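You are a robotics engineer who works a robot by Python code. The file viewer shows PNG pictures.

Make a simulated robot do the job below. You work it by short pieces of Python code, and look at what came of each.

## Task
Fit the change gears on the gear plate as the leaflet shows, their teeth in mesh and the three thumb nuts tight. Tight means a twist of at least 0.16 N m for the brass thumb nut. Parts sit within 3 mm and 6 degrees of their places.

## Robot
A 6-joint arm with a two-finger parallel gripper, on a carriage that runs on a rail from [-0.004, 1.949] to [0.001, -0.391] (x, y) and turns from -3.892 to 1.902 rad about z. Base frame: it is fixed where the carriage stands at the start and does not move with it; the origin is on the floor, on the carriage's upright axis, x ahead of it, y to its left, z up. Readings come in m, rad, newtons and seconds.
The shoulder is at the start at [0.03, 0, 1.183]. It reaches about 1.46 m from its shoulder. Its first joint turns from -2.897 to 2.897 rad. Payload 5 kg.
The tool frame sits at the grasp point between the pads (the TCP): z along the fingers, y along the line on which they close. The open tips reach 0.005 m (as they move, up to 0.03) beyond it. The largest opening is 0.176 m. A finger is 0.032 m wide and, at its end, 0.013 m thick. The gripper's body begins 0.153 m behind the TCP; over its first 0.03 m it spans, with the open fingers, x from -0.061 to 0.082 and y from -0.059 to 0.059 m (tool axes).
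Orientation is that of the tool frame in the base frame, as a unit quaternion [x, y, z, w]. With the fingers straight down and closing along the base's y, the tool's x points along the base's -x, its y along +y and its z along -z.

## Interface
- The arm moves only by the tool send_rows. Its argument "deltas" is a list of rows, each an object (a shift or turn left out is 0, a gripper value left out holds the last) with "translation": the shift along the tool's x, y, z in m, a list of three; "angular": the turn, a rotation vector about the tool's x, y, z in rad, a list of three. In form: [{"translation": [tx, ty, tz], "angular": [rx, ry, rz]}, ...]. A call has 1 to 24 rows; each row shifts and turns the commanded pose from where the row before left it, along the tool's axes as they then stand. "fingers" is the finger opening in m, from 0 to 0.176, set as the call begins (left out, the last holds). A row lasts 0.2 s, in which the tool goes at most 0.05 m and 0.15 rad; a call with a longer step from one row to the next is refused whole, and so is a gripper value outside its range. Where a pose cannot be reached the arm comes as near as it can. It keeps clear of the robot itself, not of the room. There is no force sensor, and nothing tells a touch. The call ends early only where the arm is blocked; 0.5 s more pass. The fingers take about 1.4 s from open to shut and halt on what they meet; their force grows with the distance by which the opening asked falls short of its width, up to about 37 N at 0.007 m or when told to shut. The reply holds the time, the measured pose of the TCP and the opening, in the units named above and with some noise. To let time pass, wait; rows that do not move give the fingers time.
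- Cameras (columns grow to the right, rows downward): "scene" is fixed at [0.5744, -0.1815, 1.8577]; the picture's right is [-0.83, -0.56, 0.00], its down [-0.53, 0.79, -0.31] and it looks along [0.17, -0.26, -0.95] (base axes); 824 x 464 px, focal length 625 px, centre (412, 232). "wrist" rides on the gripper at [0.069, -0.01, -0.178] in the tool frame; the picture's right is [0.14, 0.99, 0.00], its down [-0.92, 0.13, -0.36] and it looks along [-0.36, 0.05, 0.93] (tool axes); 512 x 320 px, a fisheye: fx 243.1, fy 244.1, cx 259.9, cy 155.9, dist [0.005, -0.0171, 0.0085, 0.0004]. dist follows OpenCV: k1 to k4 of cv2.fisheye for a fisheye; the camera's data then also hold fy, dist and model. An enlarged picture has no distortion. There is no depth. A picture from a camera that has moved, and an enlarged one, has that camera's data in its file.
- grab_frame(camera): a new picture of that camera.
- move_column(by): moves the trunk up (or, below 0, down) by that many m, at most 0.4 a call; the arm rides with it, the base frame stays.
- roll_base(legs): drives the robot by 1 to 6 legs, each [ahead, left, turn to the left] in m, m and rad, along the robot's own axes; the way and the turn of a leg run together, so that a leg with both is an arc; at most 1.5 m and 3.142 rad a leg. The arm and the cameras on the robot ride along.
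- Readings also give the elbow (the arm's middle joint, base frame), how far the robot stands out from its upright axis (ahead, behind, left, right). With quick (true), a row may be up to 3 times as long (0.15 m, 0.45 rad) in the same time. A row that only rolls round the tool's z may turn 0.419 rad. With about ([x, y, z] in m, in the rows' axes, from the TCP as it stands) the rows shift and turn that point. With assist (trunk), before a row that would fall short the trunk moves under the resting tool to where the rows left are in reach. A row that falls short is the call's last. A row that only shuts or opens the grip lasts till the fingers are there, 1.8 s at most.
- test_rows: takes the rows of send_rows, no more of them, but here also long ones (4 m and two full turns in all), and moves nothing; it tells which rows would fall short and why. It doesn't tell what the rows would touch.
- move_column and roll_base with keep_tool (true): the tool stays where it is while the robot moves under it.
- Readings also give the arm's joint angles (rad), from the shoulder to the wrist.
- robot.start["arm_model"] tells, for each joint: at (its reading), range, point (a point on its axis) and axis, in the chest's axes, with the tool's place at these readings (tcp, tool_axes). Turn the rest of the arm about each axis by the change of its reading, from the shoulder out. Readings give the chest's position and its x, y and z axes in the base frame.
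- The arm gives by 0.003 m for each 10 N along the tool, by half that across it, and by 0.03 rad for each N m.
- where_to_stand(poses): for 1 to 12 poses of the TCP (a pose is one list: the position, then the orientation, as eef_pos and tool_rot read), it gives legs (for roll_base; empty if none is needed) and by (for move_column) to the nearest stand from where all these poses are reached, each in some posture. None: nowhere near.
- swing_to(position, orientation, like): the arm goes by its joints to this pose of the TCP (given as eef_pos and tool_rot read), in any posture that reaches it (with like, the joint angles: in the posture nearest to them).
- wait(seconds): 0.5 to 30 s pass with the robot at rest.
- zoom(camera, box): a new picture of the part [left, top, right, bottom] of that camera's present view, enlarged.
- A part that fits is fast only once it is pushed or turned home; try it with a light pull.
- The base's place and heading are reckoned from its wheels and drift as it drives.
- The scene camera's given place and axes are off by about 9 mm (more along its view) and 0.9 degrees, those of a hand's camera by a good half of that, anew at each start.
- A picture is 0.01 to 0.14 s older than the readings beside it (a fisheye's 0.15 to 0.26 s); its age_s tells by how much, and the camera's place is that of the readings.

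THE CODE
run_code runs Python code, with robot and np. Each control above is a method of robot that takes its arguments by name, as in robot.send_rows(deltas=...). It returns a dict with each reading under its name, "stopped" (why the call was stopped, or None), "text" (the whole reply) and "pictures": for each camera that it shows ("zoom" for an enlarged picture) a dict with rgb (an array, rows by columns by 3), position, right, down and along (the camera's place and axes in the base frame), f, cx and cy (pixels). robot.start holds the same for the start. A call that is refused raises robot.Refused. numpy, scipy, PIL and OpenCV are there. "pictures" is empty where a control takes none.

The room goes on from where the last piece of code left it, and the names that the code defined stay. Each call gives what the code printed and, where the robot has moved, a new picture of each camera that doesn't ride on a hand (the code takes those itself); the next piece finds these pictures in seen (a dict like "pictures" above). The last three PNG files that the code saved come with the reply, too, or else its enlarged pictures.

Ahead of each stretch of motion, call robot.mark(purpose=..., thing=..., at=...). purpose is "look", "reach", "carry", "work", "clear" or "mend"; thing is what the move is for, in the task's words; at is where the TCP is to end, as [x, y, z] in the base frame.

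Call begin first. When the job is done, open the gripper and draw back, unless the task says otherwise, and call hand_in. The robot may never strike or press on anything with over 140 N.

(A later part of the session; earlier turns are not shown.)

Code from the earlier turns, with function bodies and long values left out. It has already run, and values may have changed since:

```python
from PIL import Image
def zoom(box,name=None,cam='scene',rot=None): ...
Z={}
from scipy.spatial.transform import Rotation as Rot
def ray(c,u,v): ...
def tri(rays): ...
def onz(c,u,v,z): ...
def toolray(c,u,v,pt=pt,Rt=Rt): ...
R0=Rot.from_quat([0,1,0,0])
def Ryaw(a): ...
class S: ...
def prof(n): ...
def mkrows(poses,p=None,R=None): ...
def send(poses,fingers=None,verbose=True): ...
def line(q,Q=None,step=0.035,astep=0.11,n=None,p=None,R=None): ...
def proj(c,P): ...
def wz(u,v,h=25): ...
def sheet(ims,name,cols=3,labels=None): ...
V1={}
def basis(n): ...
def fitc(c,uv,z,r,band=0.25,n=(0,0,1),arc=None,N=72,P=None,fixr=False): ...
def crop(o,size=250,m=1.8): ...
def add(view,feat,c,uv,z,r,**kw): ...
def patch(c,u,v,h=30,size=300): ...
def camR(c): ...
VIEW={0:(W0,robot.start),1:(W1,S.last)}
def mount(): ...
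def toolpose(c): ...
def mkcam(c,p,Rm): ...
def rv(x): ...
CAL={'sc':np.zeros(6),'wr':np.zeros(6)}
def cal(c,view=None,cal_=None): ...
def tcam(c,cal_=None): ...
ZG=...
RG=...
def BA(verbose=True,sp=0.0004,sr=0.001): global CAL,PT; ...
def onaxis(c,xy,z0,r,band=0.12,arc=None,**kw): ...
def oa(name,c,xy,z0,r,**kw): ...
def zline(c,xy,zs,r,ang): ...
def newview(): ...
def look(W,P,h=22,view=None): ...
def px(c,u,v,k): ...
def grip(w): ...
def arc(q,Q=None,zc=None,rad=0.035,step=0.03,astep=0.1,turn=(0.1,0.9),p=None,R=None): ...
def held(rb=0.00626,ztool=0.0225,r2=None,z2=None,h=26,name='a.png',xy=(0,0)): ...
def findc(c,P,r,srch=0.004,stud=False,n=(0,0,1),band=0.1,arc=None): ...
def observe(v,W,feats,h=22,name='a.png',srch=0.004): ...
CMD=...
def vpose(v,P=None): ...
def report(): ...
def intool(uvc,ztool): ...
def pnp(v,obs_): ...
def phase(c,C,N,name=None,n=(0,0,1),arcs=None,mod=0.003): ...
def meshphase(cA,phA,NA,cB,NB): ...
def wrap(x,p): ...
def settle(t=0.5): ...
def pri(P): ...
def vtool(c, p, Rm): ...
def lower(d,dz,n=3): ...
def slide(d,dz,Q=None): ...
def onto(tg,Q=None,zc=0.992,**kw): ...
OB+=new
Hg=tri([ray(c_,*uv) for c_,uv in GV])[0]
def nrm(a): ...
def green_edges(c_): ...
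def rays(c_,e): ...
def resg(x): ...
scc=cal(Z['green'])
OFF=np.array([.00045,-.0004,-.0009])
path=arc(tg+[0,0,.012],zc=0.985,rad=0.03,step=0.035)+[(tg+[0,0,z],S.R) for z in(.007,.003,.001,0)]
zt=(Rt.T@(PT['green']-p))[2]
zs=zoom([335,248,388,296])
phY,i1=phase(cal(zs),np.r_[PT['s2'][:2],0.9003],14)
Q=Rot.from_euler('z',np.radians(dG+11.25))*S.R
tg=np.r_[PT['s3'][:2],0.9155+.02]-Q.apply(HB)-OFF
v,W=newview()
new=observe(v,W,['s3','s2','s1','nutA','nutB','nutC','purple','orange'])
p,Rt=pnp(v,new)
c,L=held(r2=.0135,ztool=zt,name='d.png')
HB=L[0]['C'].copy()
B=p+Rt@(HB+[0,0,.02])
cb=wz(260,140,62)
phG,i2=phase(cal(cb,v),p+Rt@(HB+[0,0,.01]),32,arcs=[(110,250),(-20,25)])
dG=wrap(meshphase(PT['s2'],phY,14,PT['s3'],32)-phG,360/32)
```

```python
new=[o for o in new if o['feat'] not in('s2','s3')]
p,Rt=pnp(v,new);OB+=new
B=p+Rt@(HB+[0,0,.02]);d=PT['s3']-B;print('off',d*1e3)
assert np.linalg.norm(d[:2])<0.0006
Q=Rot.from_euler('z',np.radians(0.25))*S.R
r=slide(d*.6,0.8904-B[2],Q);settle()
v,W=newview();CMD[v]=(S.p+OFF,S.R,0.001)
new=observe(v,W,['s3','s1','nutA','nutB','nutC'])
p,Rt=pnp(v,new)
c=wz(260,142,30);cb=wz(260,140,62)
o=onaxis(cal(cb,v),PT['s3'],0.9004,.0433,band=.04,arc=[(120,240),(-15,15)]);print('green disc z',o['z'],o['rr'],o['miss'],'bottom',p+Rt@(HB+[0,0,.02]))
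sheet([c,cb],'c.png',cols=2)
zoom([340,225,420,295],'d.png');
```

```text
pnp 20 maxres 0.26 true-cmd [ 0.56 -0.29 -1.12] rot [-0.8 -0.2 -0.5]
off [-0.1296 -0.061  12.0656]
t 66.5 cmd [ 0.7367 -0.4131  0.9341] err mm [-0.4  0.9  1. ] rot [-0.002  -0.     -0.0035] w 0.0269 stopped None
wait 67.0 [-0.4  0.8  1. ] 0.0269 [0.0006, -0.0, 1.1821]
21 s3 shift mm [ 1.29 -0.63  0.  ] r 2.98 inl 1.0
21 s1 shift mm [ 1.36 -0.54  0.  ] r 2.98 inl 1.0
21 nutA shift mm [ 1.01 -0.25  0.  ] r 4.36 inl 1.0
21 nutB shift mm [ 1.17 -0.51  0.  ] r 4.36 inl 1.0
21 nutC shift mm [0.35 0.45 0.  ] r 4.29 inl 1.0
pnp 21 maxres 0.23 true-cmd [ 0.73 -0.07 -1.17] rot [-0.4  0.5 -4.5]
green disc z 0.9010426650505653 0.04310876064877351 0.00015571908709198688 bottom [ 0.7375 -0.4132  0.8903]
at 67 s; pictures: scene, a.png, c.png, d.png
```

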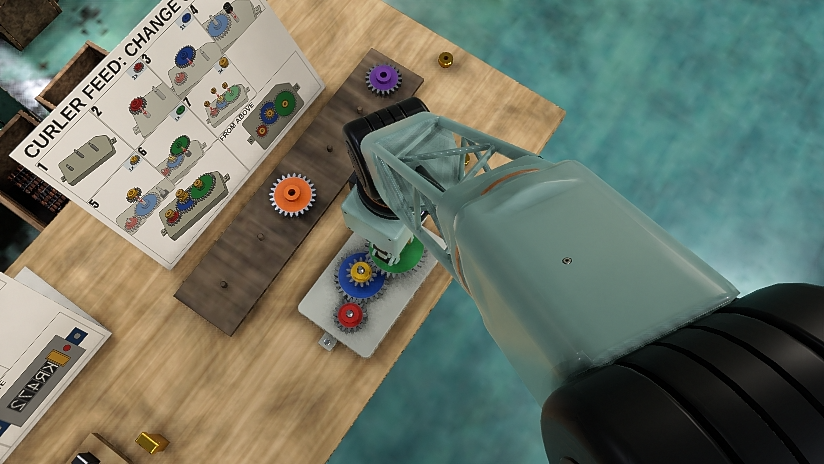

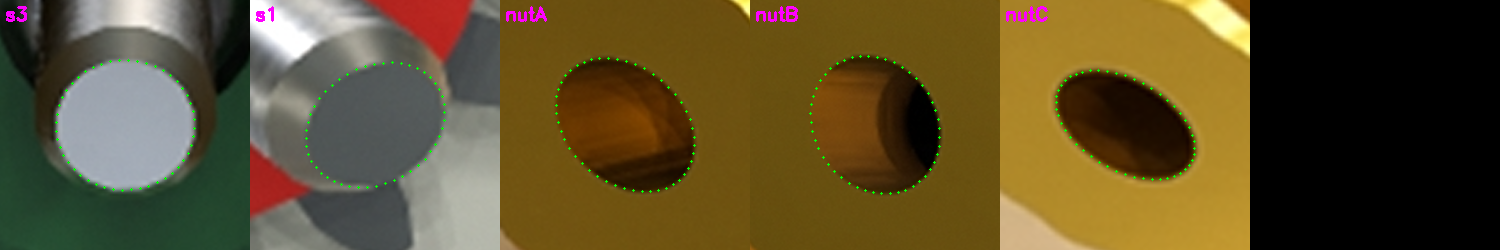

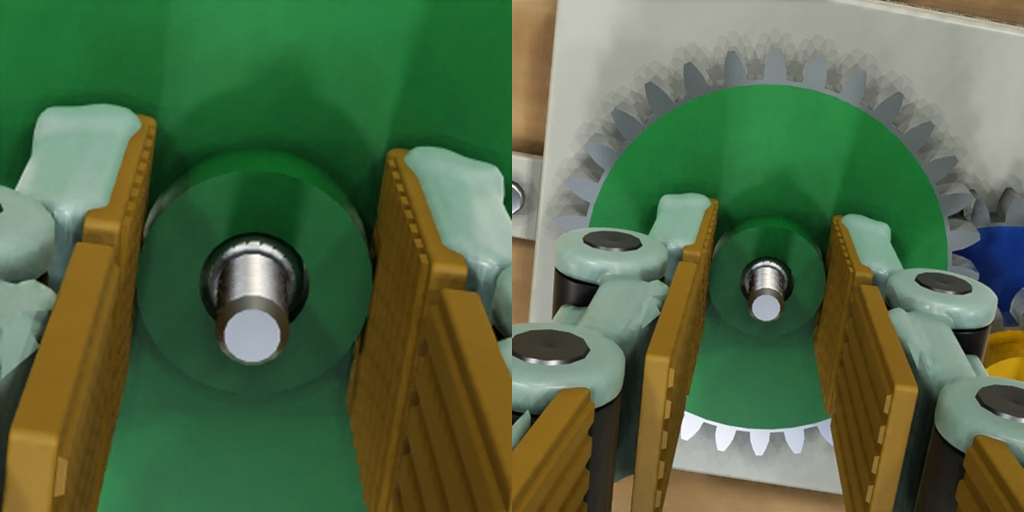

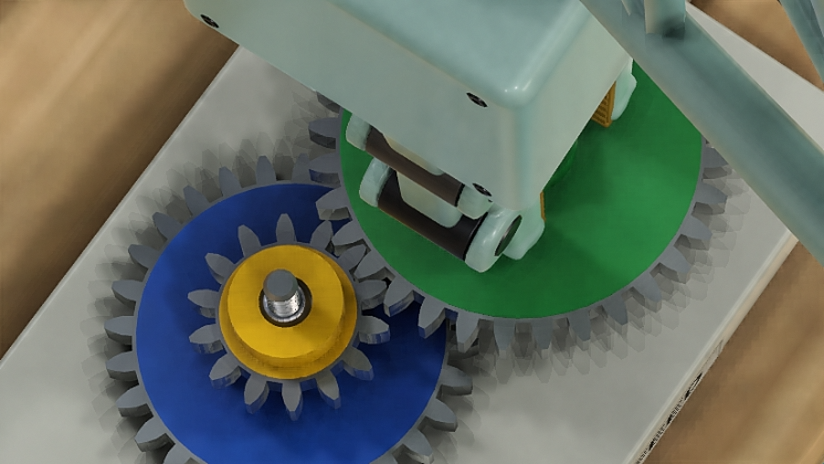

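```python
OB+=new
cN=cal(V1['nutC'],1)
ang=np.degrees(np.arctan2(*(cN['position']-PT['nutC'])[1::-1]))
im1=zline(cN,PT['nutC'],np.arange(.8466,.866,.003),.013,ang)[250:800,250:900]
im2=zline(cN,PT['nutC'],[.8466,.8526],.009,ang)[250:800,250:900]
sheet([im1,im2],'a.png',cols=2)
cA=cal(V1['nutA'],1);o=fitc(cA,None,None,.0122,P=PT['nutA'],band=.08);print('top flat r',o['r'])
for rows in ([{'translation':[0,0,0.0001],'angular':[0,0,0.4]}]*3,[{'translation':[0,0,0],'angular':[0,0,0.4]}]*3):
    try: print(robot.test_rows(deltas=rows)['text'])
    except Exception as e: print('ref',e)
print(S.last['text'])
```

```text
top flat r 0.012579150875686604
every row is in reach
every row is in reach
time: 67.0
eef_pos: [0.7363, -0.4123, 0.9351]
tool_rot: [-0.022, 1.0, -0.001, 0.0]
width: 0.0269
joint angles: [0.529, 0.787, 0.0, 1.688, 0.0, 0.665, -0.571]
elbow: [0.4552, -0.2498, 1.6041]
trunk travel left (down, up): [-0.15, 0.2]
robot x, y, heading: [-0.0028, 0.0021, -0.004]
stands out: [0.808, 0.247, 2.179, 0.621]
chest position: [0.0006, -0.0, 1.1821]
chest axes: [[1.0, 0.0, -0.0001], [0.0, 1.0, 0.0001], [0.0001, -0.0001, 1.0]]
at 67 s; pictures: scene, a.png
```

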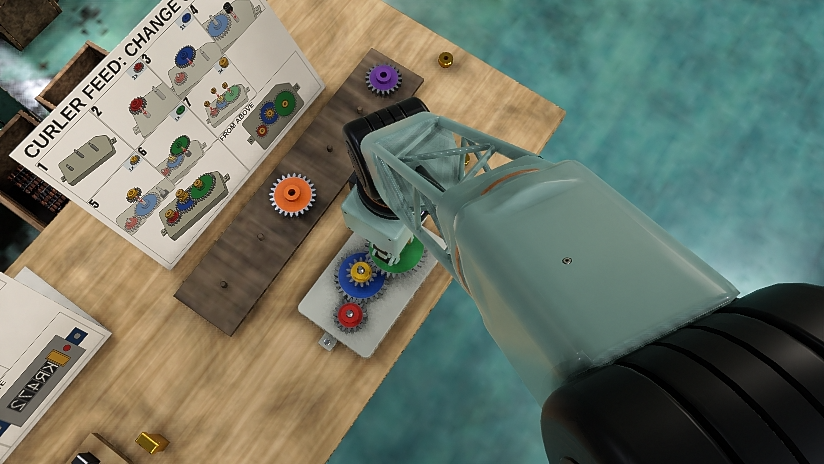

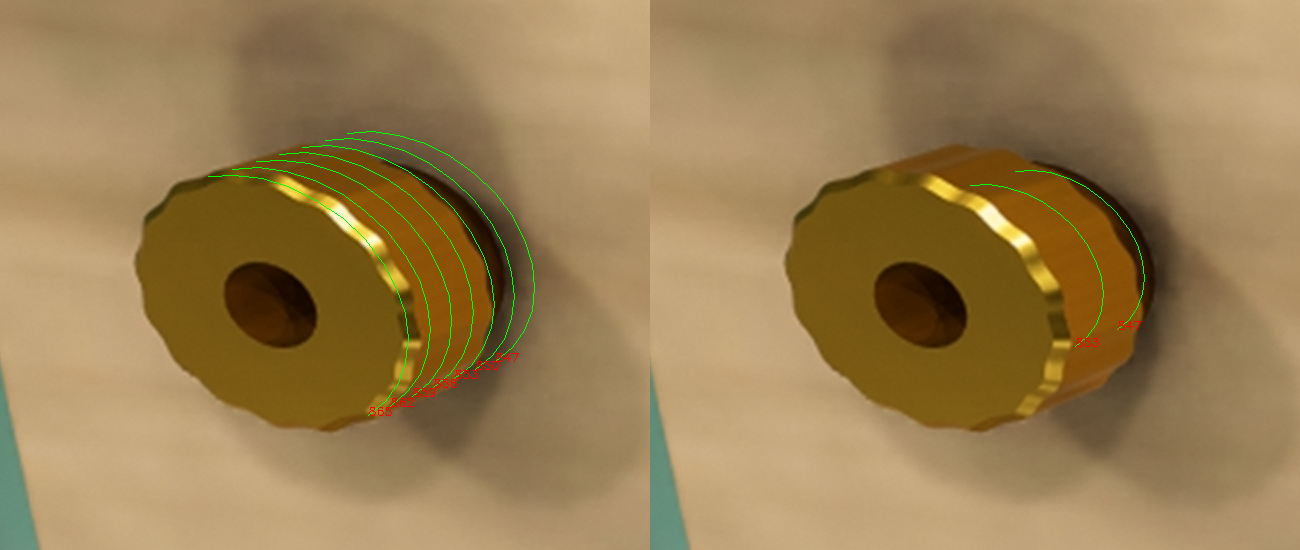

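```python
S.yaw=float((S.R*R0.inv()).as_rotvec()[2]);print('yaw',S.yaw)
def trap(n,k=2):
    w=np.minimum(np.minimum(np.arange(1,n+1),np.arange(n,0,-1))/(k+1),1);return np.cumsum(w)/w.sum()
def travel(tg,yaw,zc,tail=(),rad=0.03,step=0.035,skip=0,amax=0.145):
    """up, across and down to tg, the wrist turning on the way; tail: last heights above tg"""
    dy=yaw-S.yaw;end=tg+[0,0,tail[0]] if len(tail) else tg
    base=arc(end,zc=zc,rad=rad,step=step);n=max(len(base),int(np.ceil(abs(dy)/amax))+1+skip)
    if n>len(base):
        L_=sum(np.linalg.norm(b[0]-a[0]) for a,b in zip([(S.p,0)]+base[:-1],base))
        for st in np.arange(step,0.005,-0.0002):
            base=arc(end,zc=zc,rad=rad,step=st)
            if len(base)>=n:break
    n=len(base);g=np.r_[np.zeros(skip),trap(n-skip,1)]
    path=[(q,Ryaw(S.yaw+dy*s)) for (q,_),s in zip(base,g)]+[(tg+[0,0,z],Ryaw(yaw)) for z in tail[1:]]
    rows=mkrows(path);print(len(rows),'rows; max step',round(max(np.linalg.norm(r['translation']) for r in rows),3),round(max(np.linalg.norm(r['angular']) for r in rows),3),robot.test_rows(deltas=rows)['text'])
    return path
robot.mark(purpose='clear',thing='green gear',at=[float(S.p[0]),float(S.p[1]),0.97])
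grip(0.042)
OFF=np.array([.00055,-.00025,-.001])
tg=PT['nutB']+[0,0,0.019]-OFF
path=travel(tg,1.2,0.985,skip=1)
robot.mark(purpose='reach',thing='first thumb nut',at=list(map(float,tg)))
r=send(path);S.yaw=1.2;settle()
v,W=newview();CMD[v]=(S.p+OFF,S.R,0.0007)
Image.fromarray(W['rgb']).resize((1024,640),Image.BICUBIC).save('b.png')
new=observe(v,W,['nutB','s3','s2','s1','nutA','nutC','orange','purple'])
zoom([320,205,430,340],'c.png');
```

```text
yaw 0.047500255961369364
grip 67.7 0.0423 [-0.3  0.8  1.1] None
11 rows; max step 0.034 0.128 every row is in reach
t 70.3 cmd [ 0.6796 -0.5183  0.8846] err mm [ 0.6 -1.4  1.3] rot [0.001  0.0056 0.0054] w 0.0423 stopped None
wait 70.8 [ 0.6 -1.3  1.4] 0.0423 [0.0005, 0.0001, 1.1821]
22 nutB shift mm [0.95 1.91 0.  ] r 4.4 inl 1.0
22 s3 shift mm [ 1.02 -4.04  0.  ] r 2.98 inl 1.0
s2 out of view
s1 out of view
22 nutA shift mm [1.45 1.17 0.  ] r 4.4 inl 1.0
nutC out of view
22 orange shift mm [-2.26 -3.29  0.  ] r 6.31 inl 1.0
22 purple shift mm [3.27 0.67 0.  ] r 6.14 inl 1.0
at 71 s; pictures: scene, b.png, a.png, c.png
```

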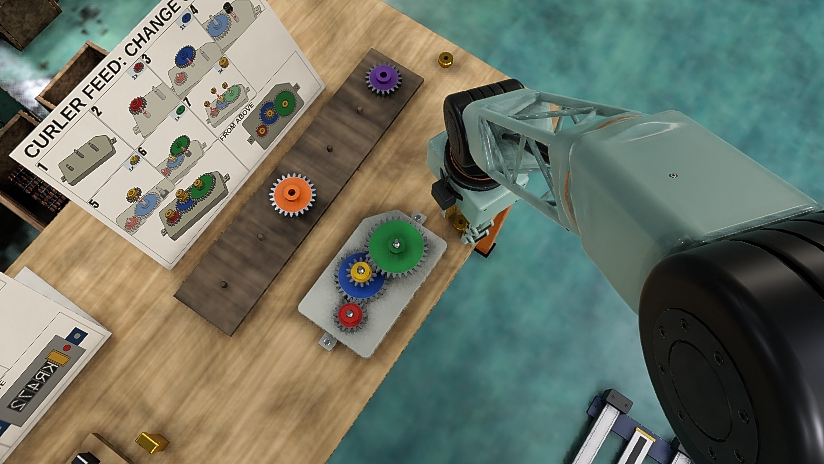

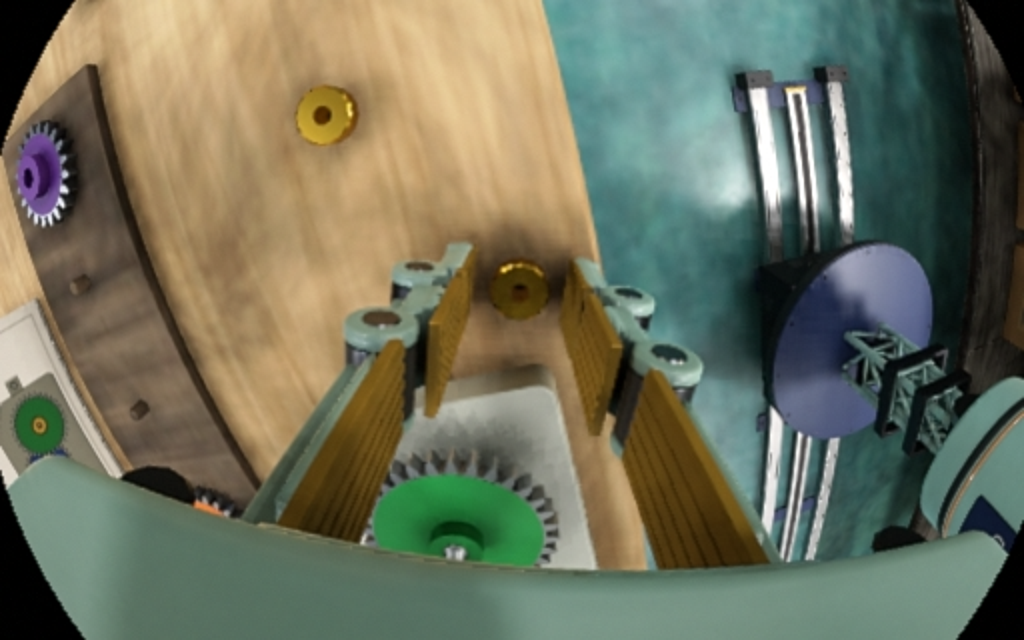

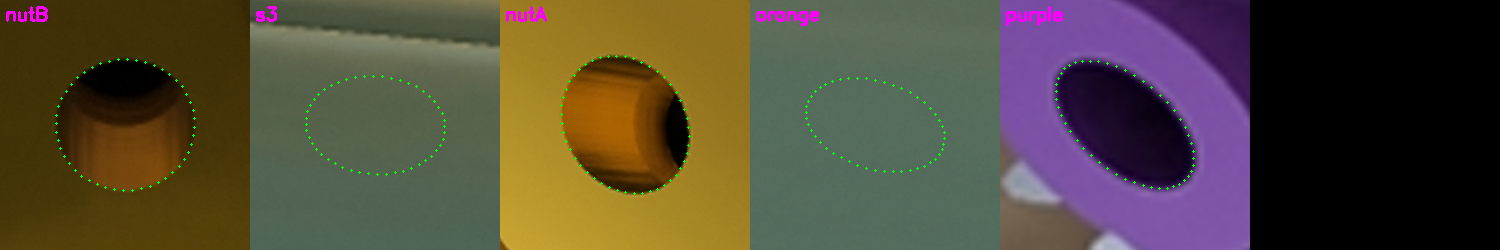

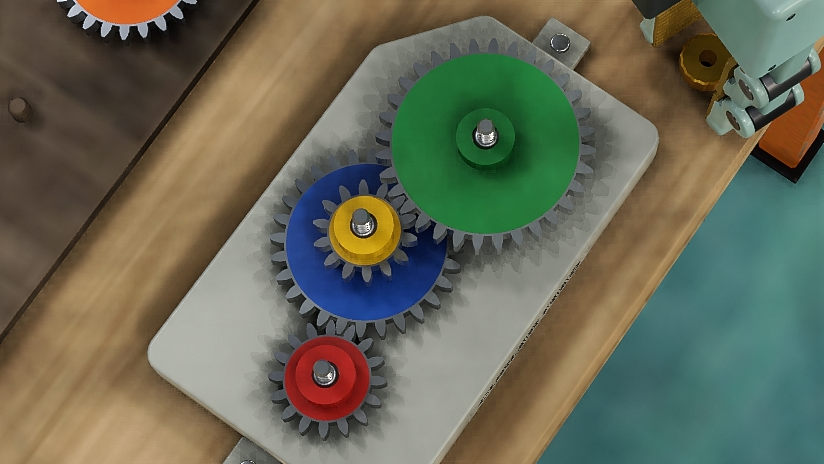

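```python
new=[o for o in new if o['feat'] in('nutB','nutA','purple')]
p,Rt=pnp(v,new);OB+=new;zt=(Rt.T@(PT['nutB']-p))[2];print('in tool',Rt.T@(PT['nutB']-p)*1e3)
grip(0.016);settle()
c,L=held(rb=.00436,ztool=zt,name='d.png');HB=L[0]['C'].copy()
print(S.last['text'])
```

```text
pnp 22 maxres 0.09 true-cmd [ 0.77 -0.66 -0.73] rot [0.6 5.4 2.6]
in tool [-0.3339  0.2513 19.2731]
grip 71.6 0.0257 [ 0.6 -1.3  1.4] None
wait 72.1 [ 0.6 -1.3  1.4] 0.0257 [0.0005, 0.0001, 1.1821]
bore [-0.32 -0.01 19.27] r 4.37 by radius [-0.21 -0.03 18.95] 0.8888888888888888
time: 72.1
eef_pos: [0.6802, -0.5196, 0.886]
tool_rot: [-0.566, 0.824, 0.001, -0.001]
width: 0.0257
joint angles: [0.674, 0.859, 0.0, 1.66, -0.003, 0.628, -1.873]
elbow: [0.4356, -0.3242, 1.5735]
trunk travel left (down, up): [-0.15, 0.2]
robot x, y, heading: [-0.0028, 0.0021, -0.004]
stands out: [0.753, 0.247, 2.18, 0.621]
chest position: [0.0005, 0.0001, 1.1821]
chest axes: [[1.0, 0.0, 0.0], [0.0, 1.0, 0.0], [0.0, 0.0, 1.0]]
at 72 s; pictures: scene, d.png
```

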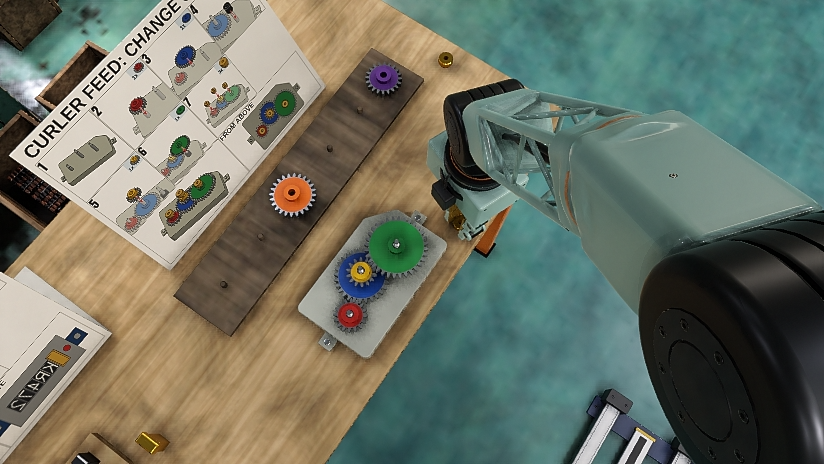

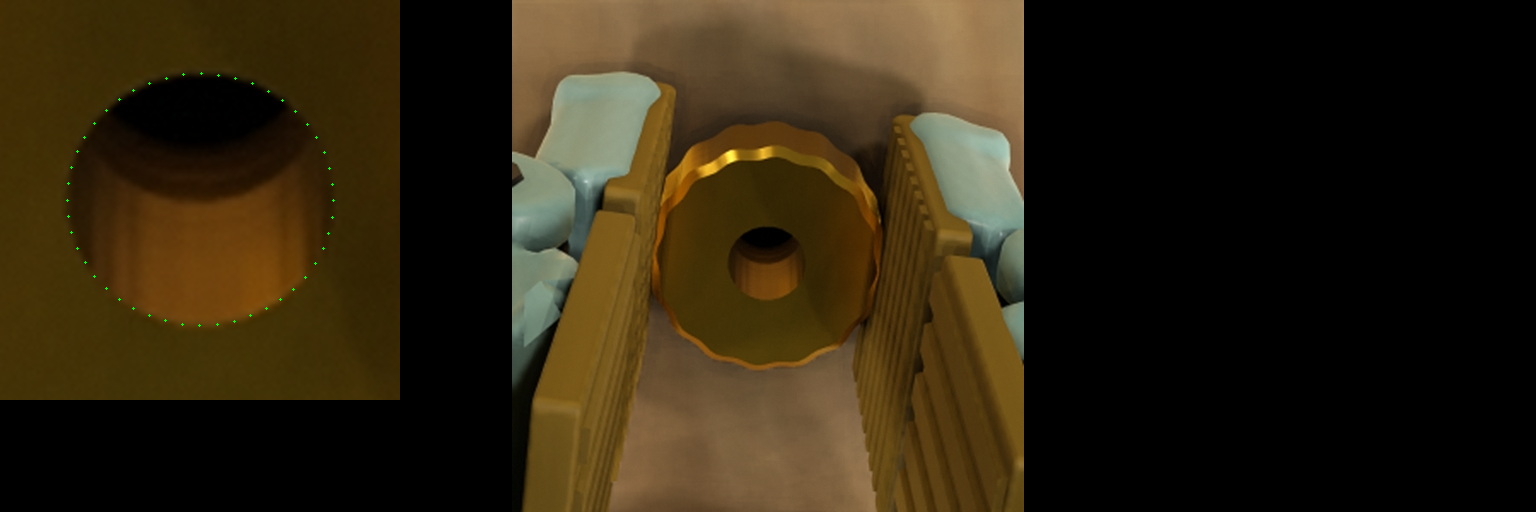

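```python
Y0=2.45;NH=0.018
tg=PT['s1']+[0,0,0.004+NH]-Ryaw(Y0).apply(HB)-OFF
path=travel(tg,Y0,0.985,skip=1,rad=0.025)
robot.mark(purpose='carry',thing='first thumb nut',at=[float(tg[0]),float(tg[1]),0.943])
r=send(path);S.yaw=Y0;settle()
v,W=newview();CMD[v]=(S.p+OFF,S.R,0.0007)
Image.fromarray(W['rgb']).resize((1024,640),Image.BICUBIC).save('b.png')
new=observe(v,W,['s3','s2','orange','purple','nutA'])
c,L=held(rb=.00436,ztool=zt,name='d.png');HB=L[0]['C'].copy()
```

```text
16 rows; max step 0.033 0.089 every row is in reach
t 75.6 cmd [ 0.7353 -0.2852  0.9495] err mm [-1.8  0.2  0.3] rot [0.0026 0.0012 0.    ] w 0.0257 stopped None
wait 76.1 [-1.8  0.3  0.8] 0.0257 [0.0005, 0.0001, 1.1821]
23 s3 shift mm [-1.61  2.45  0.  ] r 2.98 inl 1.0
23 s2 shift mm [-1.59  2.79  0.  ] r 2.98 inl 1.0
orange out of view
purple out of view
23 nutA shift mm [-1.13  1.56  0.  ] r 4.22 inl 1.0
bore [-0.31 -0.01 19.27] r 4.37 by radius [-0.11 -0.04 18.72] 0.9583333333333334
at 76 s; pictures: scene, b.png, a.png, d.png
```

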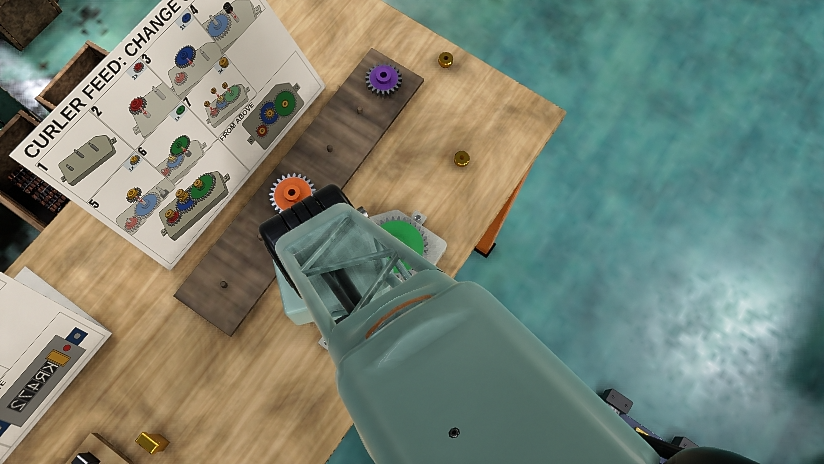

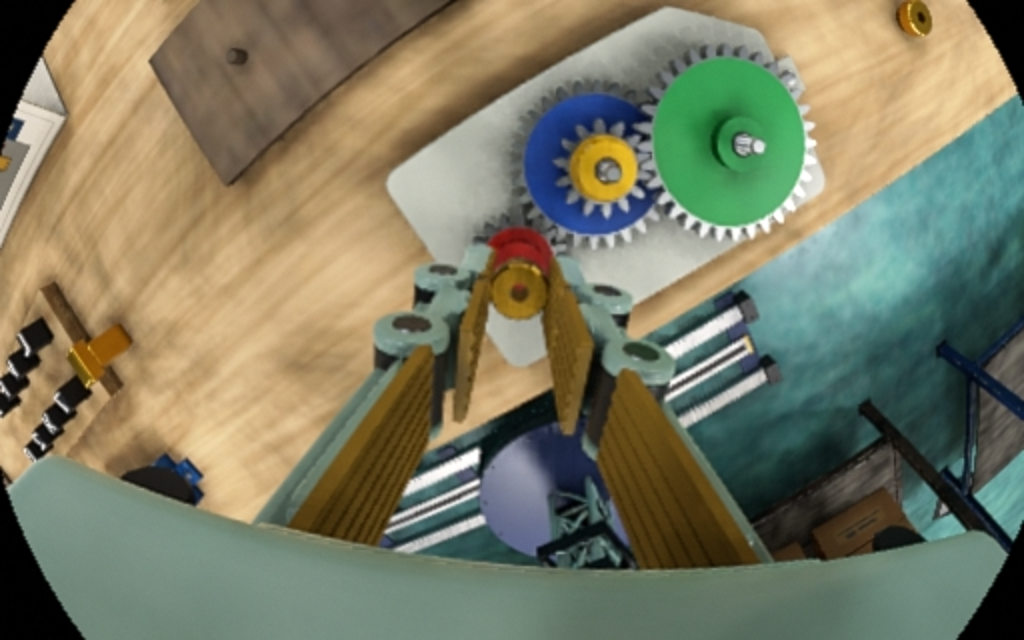

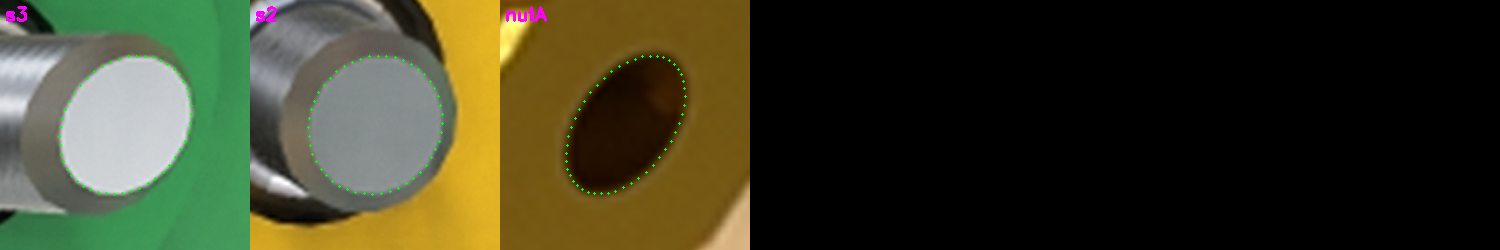

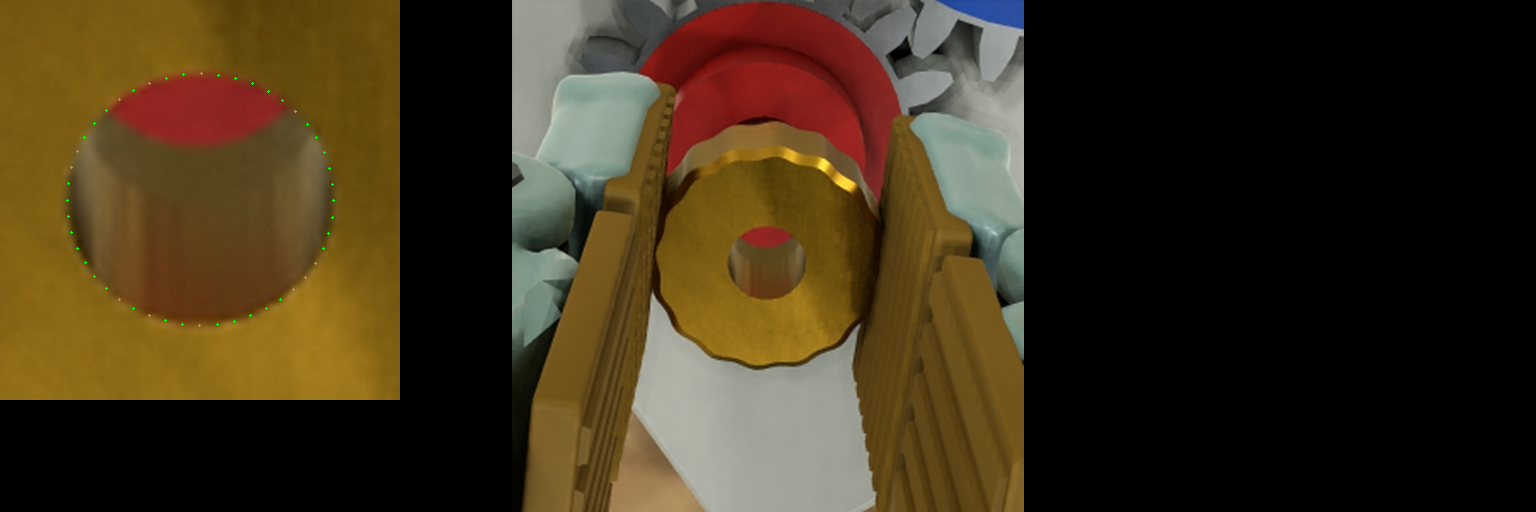

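```python
p,Rt=pnp(v,new)
B=p+Rt@(HB+[0,0,NH]);print('bottom',B,'off',(PT['s1']-B)*1e3)
OB+=new
D=BA(verbose=False,sp=0.002,sr=0.003);print(CAL['wr']*1e3)
print([d for d in D if np.abs(d[2]).max()>0.5 and d[1]!='fing'])
p22,R22=vpose(22);zt=(R22.T@(PT['nutB']-p22))[2];HB=intool((c,L[0]['uv']),zt);print(HB)
p,Rt=vpose(v);B=p+Rt@(HB+[0,0,NH]);print('true-cmd',(p-S.p)*1e3,Rot.from_matrix(Rt@S.R.as_matrix().T).as_rotvec()*1e3,'bottom',B,'off',(PT['s1']-B)*1e3)
ang=np.degrees(np.arctan2(Rt[1,0],Rt[0,0]))
c2=wz(260,125,30)
o=fitc(cal(c2,v),None,None,.0193,P=np.r_[PT['s1'][:2],.8803],band=.06,arc=[(ang-50,ang+60)],fixr=True);print('red disc centre - s1',(o['C']-PT['s1'])*1e3)
```

```text
pnp 23 maxres 0.16 true-cmd [ 0.06 -0.66 -0.77] rot [-0.2  0.5 -2.9]
bottom [ 0.7351 -0.2857  0.9114] off [ 0.497   0.43   -4.2327]
cost 64.84928252192773 n 604
[ 0.3605 -2.0376 -4.219  -4.2227 -7.7693  3.7436]
[]
[-0.0002  0.      0.0191]
true-cmd [ 0.0059 -0.5733 -0.6551] [ 0.3576  1.7095 -2.651 ] bottom [ 0.7351 -0.2857  0.9117] off [ 0.5004  0.4386 -4.3779]
red disc centre - s1 [ -0.4414   0.0169 -27.0144]
at 76 s; pictures: 351_zoom.png
```

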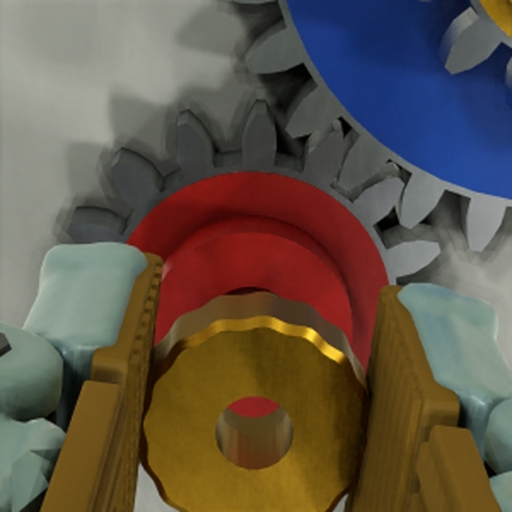

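```python
d=(PT['s1']-B)
q0=S.p+np.r_[d[:2]*.8,0]
r=send([(q0+[0,0,z],S.R) for z in(-.001,-.003,-.005,-.0065,-.0074)]);settle()
def state(feats,stud,nm='d.png',hold=True):
    v,W=newview()
    new=observe(v,W,feats)
    p,Rt=pnp(v,new)
    c,L=held(rb=.00436,ztool=zt,name=nm);hb=L[0]['C'].copy()
    B=p+Rt@(hb+[0,0,NH]);print('nut bottom',B,'stud top - bottom',(PT[stud]-B)*1e3)
    return v,p,Rt,B,hb
v,p,Rt,B,hb=state(['s3','s2','nutA'],'s1')
```

```text
t 77.3 cmd [ 0.7357 -0.2849  0.9421] err mm [ 0.1 -0.3  1.2] rot [-0.     -0.     -0.0025] w 0.0257 stopped None
wait 77.8 [ 0.3 -0.3  1.1] 0.0257 [0.0005, 0.0001, 1.1821]
24 s3 shift mm [-2.06  1.    0.  ] r 2.98 inl 1.0
24 s2 shift mm [-1.9   1.34  0.  ] r 2.98 inl 1.0
24 nutA shift mm [-1.74 -0.38  0.  ] r 4.27 inl 1.0
pnp 24 maxres 0.35 true-cmd [ 0.71 -0.54 -0.55] rot [ 0.2  2.1 -2.8]
bore [-0.24  0.   19.11] r 4.35 by radius [-0.36  0.02 19.46] 1.0
nut bottom [ 0.7362 -0.2853  0.9044] stud top - bottom [-0.5788  0.0502  2.9165]
at 78 s; pictures: scene, a.png, d.png
```

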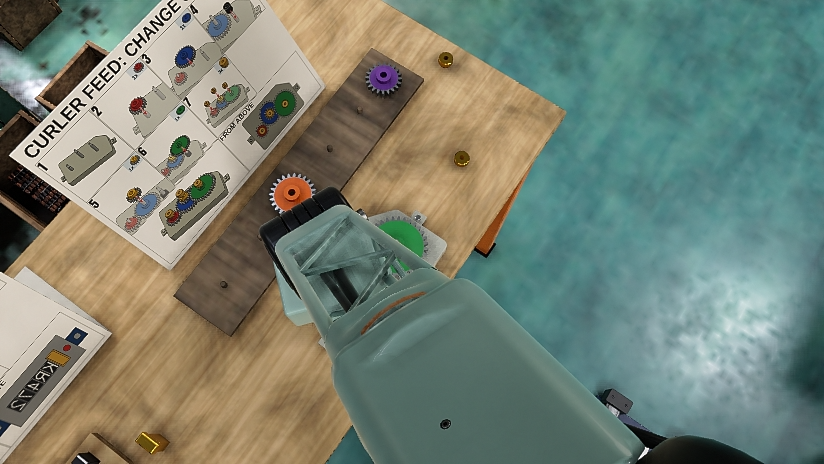

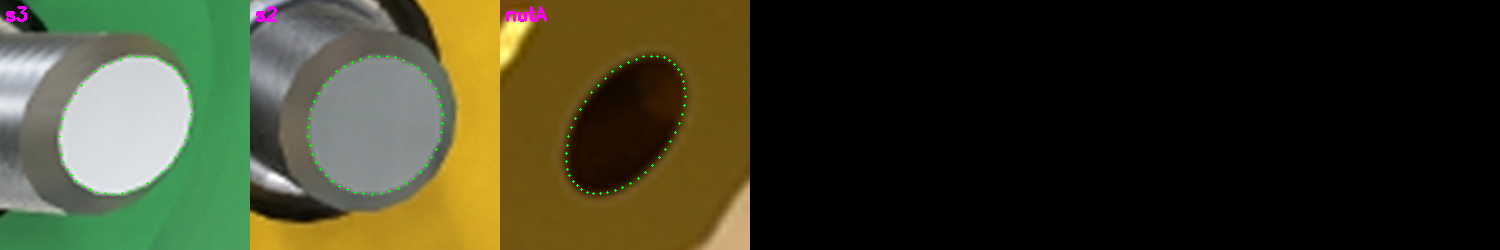

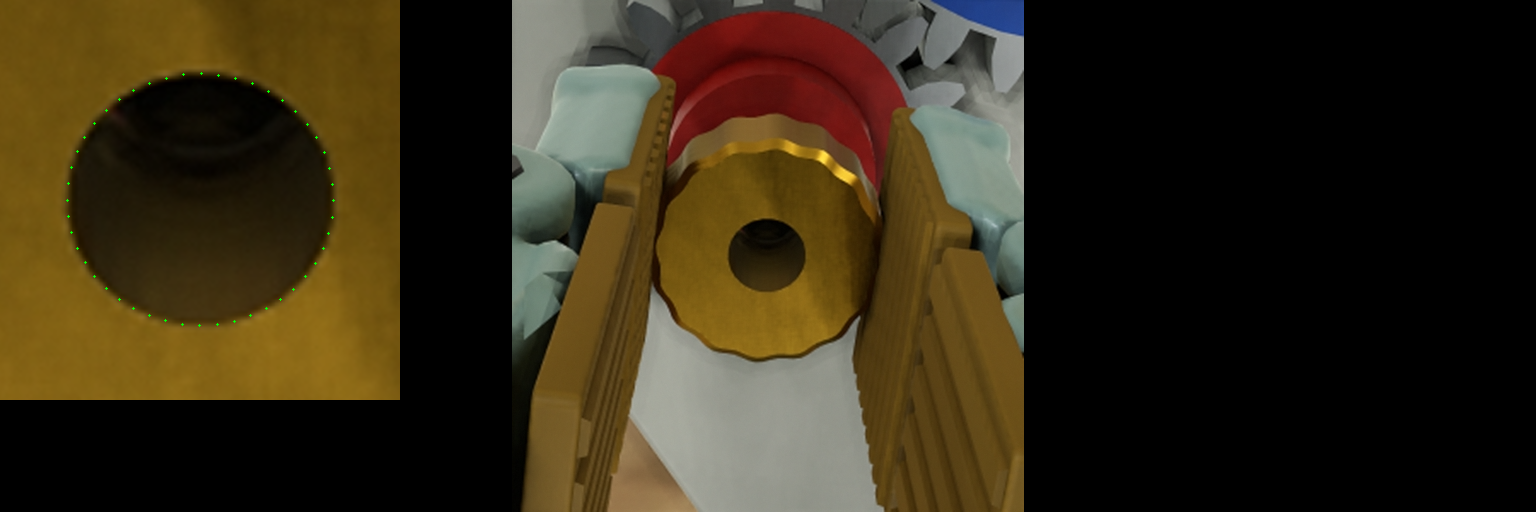

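```python
q0=S.p+[-.0004,0,0]
r=send([(q0+[0,0,z],S.R) for z in(-.001,-.0025,-.0035,-.004)]);settle()
v,p,Rt,B,hb=state(['s3','s2','nutA'],'s1')
```

```text
t 78.9 cmd [ 0.7353 -0.2849  0.9381] err mm [-0.3 -0.7 -0.7] rot [-0.0012  0.0026 -0.0025] w 0.0257 stopped None
wait 79.4 [-0.4 -0.7 -0.5] 0.0257 [0.0005, 0.0001, 1.1821]
25 s3 shift mm [-1.61  4.07  0.  ] r 2.98 inl 1.0
25 s2 shift mm [-1.45  4.28  0.  ] r 2.98 inl 1.0
25 nutA shift mm [-1.41  3.23  0.  ] r 4.29 inl 1.0
pnp 25 maxres 0.32 true-cmd [ 0.85 -0.13 -0.73] rot [ 0.5  0.7 -3.2]
bore [-0.24 -0.   19.11] r 4.35 by radius [-0.37  0.02 19.48] 1.0
nut bottom [ 0.7359 -0.2848  0.9002] stud top - bottom [-0.3731 -0.3773  7.0926]
at 79 s; pictures: scene, a.png, d.png
```

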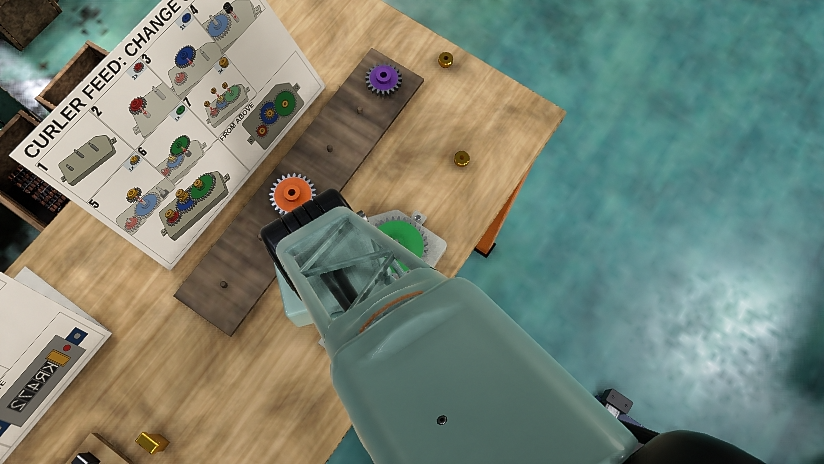

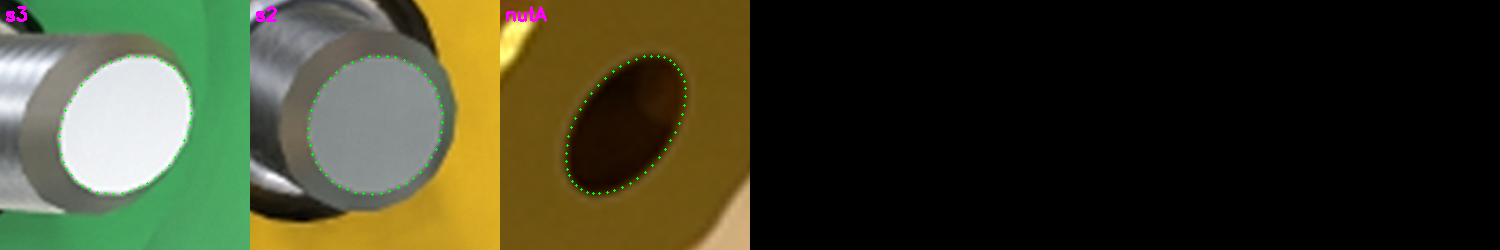

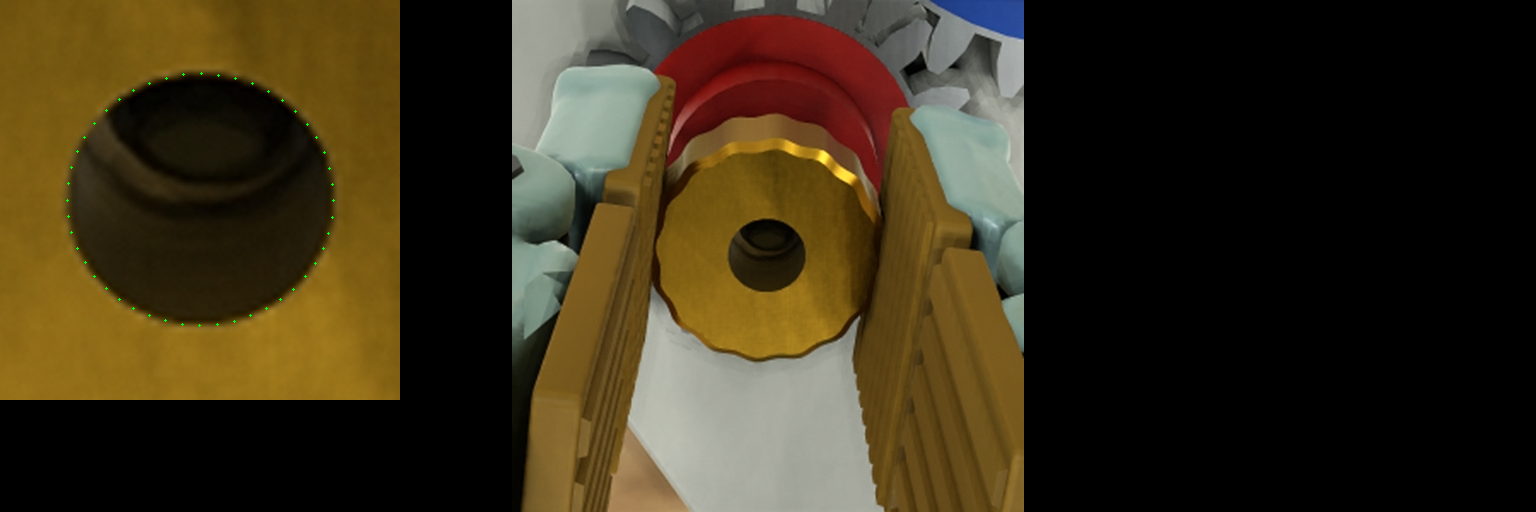

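```python
q0=S.p+[-.0001,-.0001,0]
r=send([(q0+[0,0,z],S.R) for z in(-.001,-.0028,-.004,-.0045)]);settle()
v,p,Rt,B,hb=state(['s3','s2','nutA'],'s1')
```

```text
t 80.3 cmd [ 0.7352 -0.285   0.9336] err mm [-0.1 -1.1  1.4] rot [-0.     -0.     -0.0025] w 0.0257 stopped None
wait 80.8 [-0.  -1.1  1.4] 0.0257 [0.0004, 0.0002, 1.1821]
26 s3 shift mm [-1.88  2.71  0.  ] r 2.98 inl 1.0
26 s2 shift mm [-1.76  2.95  0.  ] r 2.98 inl 1.0
26 nutA shift mm [-1.56  2.09  0.  ] r 4.27 inl 1.0
pnp 26 maxres 0.3 true-cmd [ 0.58 -0.34  0.38] rot [ 0.  -0.1 -3.4]
bore [-0.06 -0.04 19.11] r 4.35 by radius [-0.27 -0.01 19.72] 1.0
nut bottom [ 0.7358 -0.2853  0.8968] stud top - bottom [-0.2041  0.0472 10.4869]
at 81 s; pictures: scene, a.png, d.png
```

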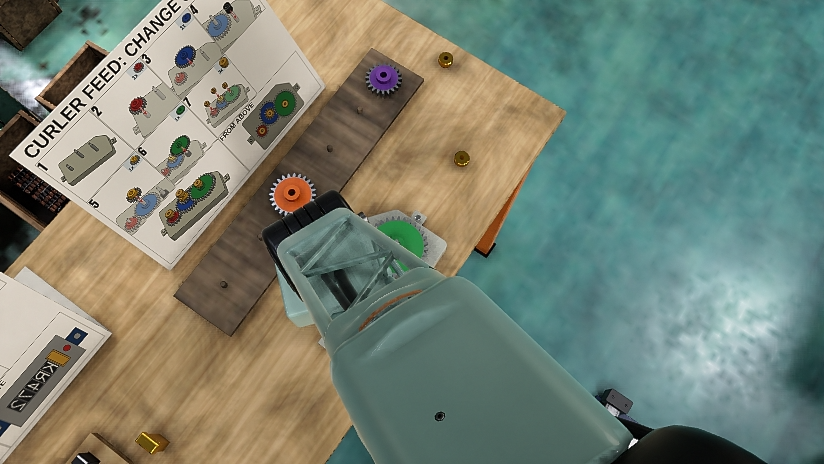

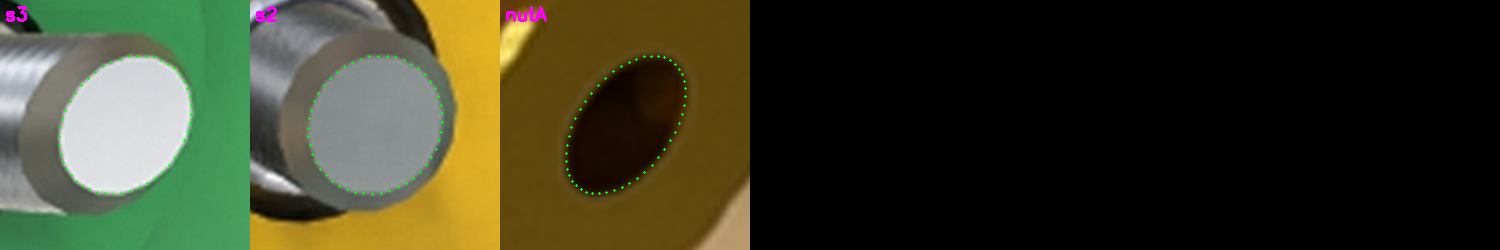

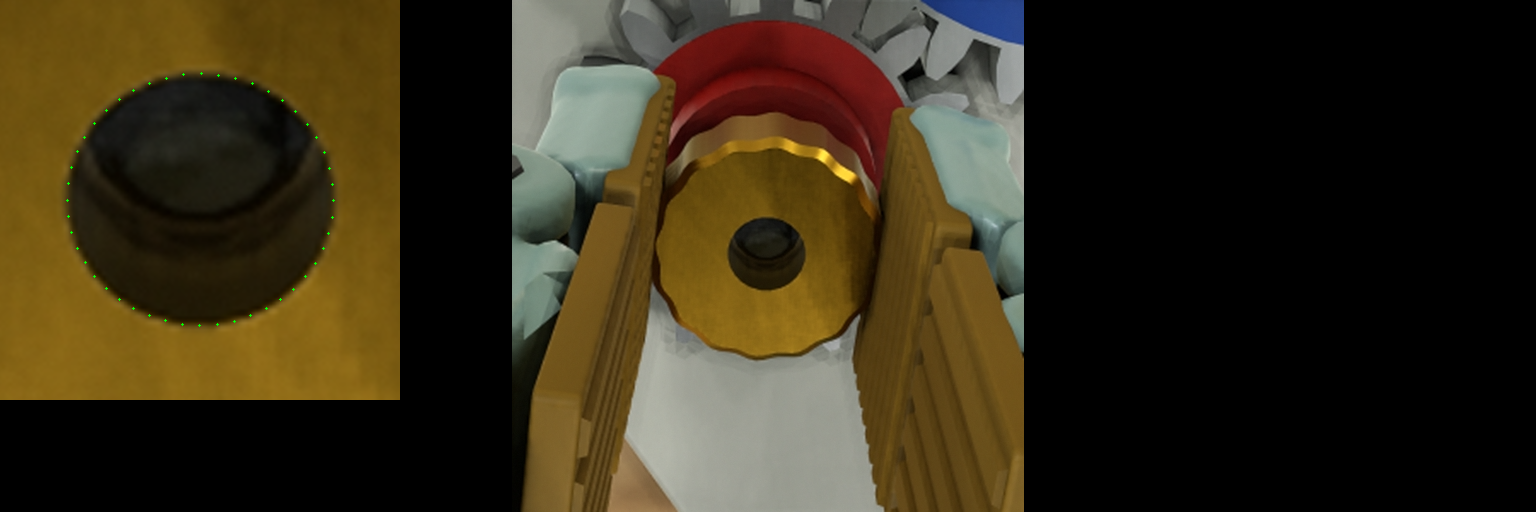

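```python
def roll(yaw,dz=0.0,fingers=None,amax=0.40,k=1,dxy=(0,0)):
    dy=yaw-S.yaw;n=int(np.ceil(abs(dy)/amax))+k;g=trap(n,k)
    path=[(S.p+np.r_[dxy,dz]*s,Ryaw(S.yaw+dy*s)) for s in g]
    rows=mkrows(path)
    for r_ in rows: r_['angular'][0]=r_['angular'][1]=0.0
    if dz==0 and not any(dxy):
        for r_ in rows: r_['translation']=[0.0,0.0,0.0]
    r=robot.send_rows(deltas=rows,**({} if fingers is None else {'fingers':fingers}))
    S.p,S.R=path[-1];S.yaw=yaw;S.last=r
    er=(Rot.from_quat(r['tool_rot'])*S.R.inv()).as_rotvec()
    print('roll t',r['time'],'err',np.round((r['eef_pos']-S.p)*1e3,1),er,'w',r['width'],'q7',r['joint angles'][6],r['stopped']);return r
robot.mark(purpose='work',thing='first thumb nut',at=list(map(float,S.p)))
try: r=roll(-3.2,dz=-0.001)
except robot.Refused as e:
    print('refused',e); r=roll(-3.2)
settle()
v,p,Rt,B,hb=state(['s3','s2','nutA','orange'],'s1')
Image.fromarray(VIEW[v][0]['rgb']).resize((1024,640),Image.BICUBIC).save('b.png')
```

```text
roll t 85.2 err [-0.  -0.7  1.9] [ 0.      0.     -0.0056] w 0.0257 q7 2.822 None
wait 85.7 [-0.  -0.6  1.9] 0.0257 [0.0004, 0.0001, 1.1821]
27 s3 shift mm [-1.83  2.82  0.  ] r 2.98 inl 1.0
27 s2 shift mm [-1.89  2.92  0.  ] r 2.98 inl 1.0
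27 nutA shift mm [-1.47  2.94  0.  ] r 4.35 inl 1.0
orange out of view
pnp 27 maxres 0.07 true-cmd [ 0.6  -0.2   0.27] rot [ 0.2 -0.9 -6. ]
bore [-0.03 -0.05 19.11] r 4.35 by radius [-0.17 -0.03 19.52] 1.0
nut bottom [ 0.7358 -0.2851  0.8957] stud top - bottom [-0.241  -0.0812 11.5949]
at 86 s; pictures: scene, a.png, d.png, b.png
```

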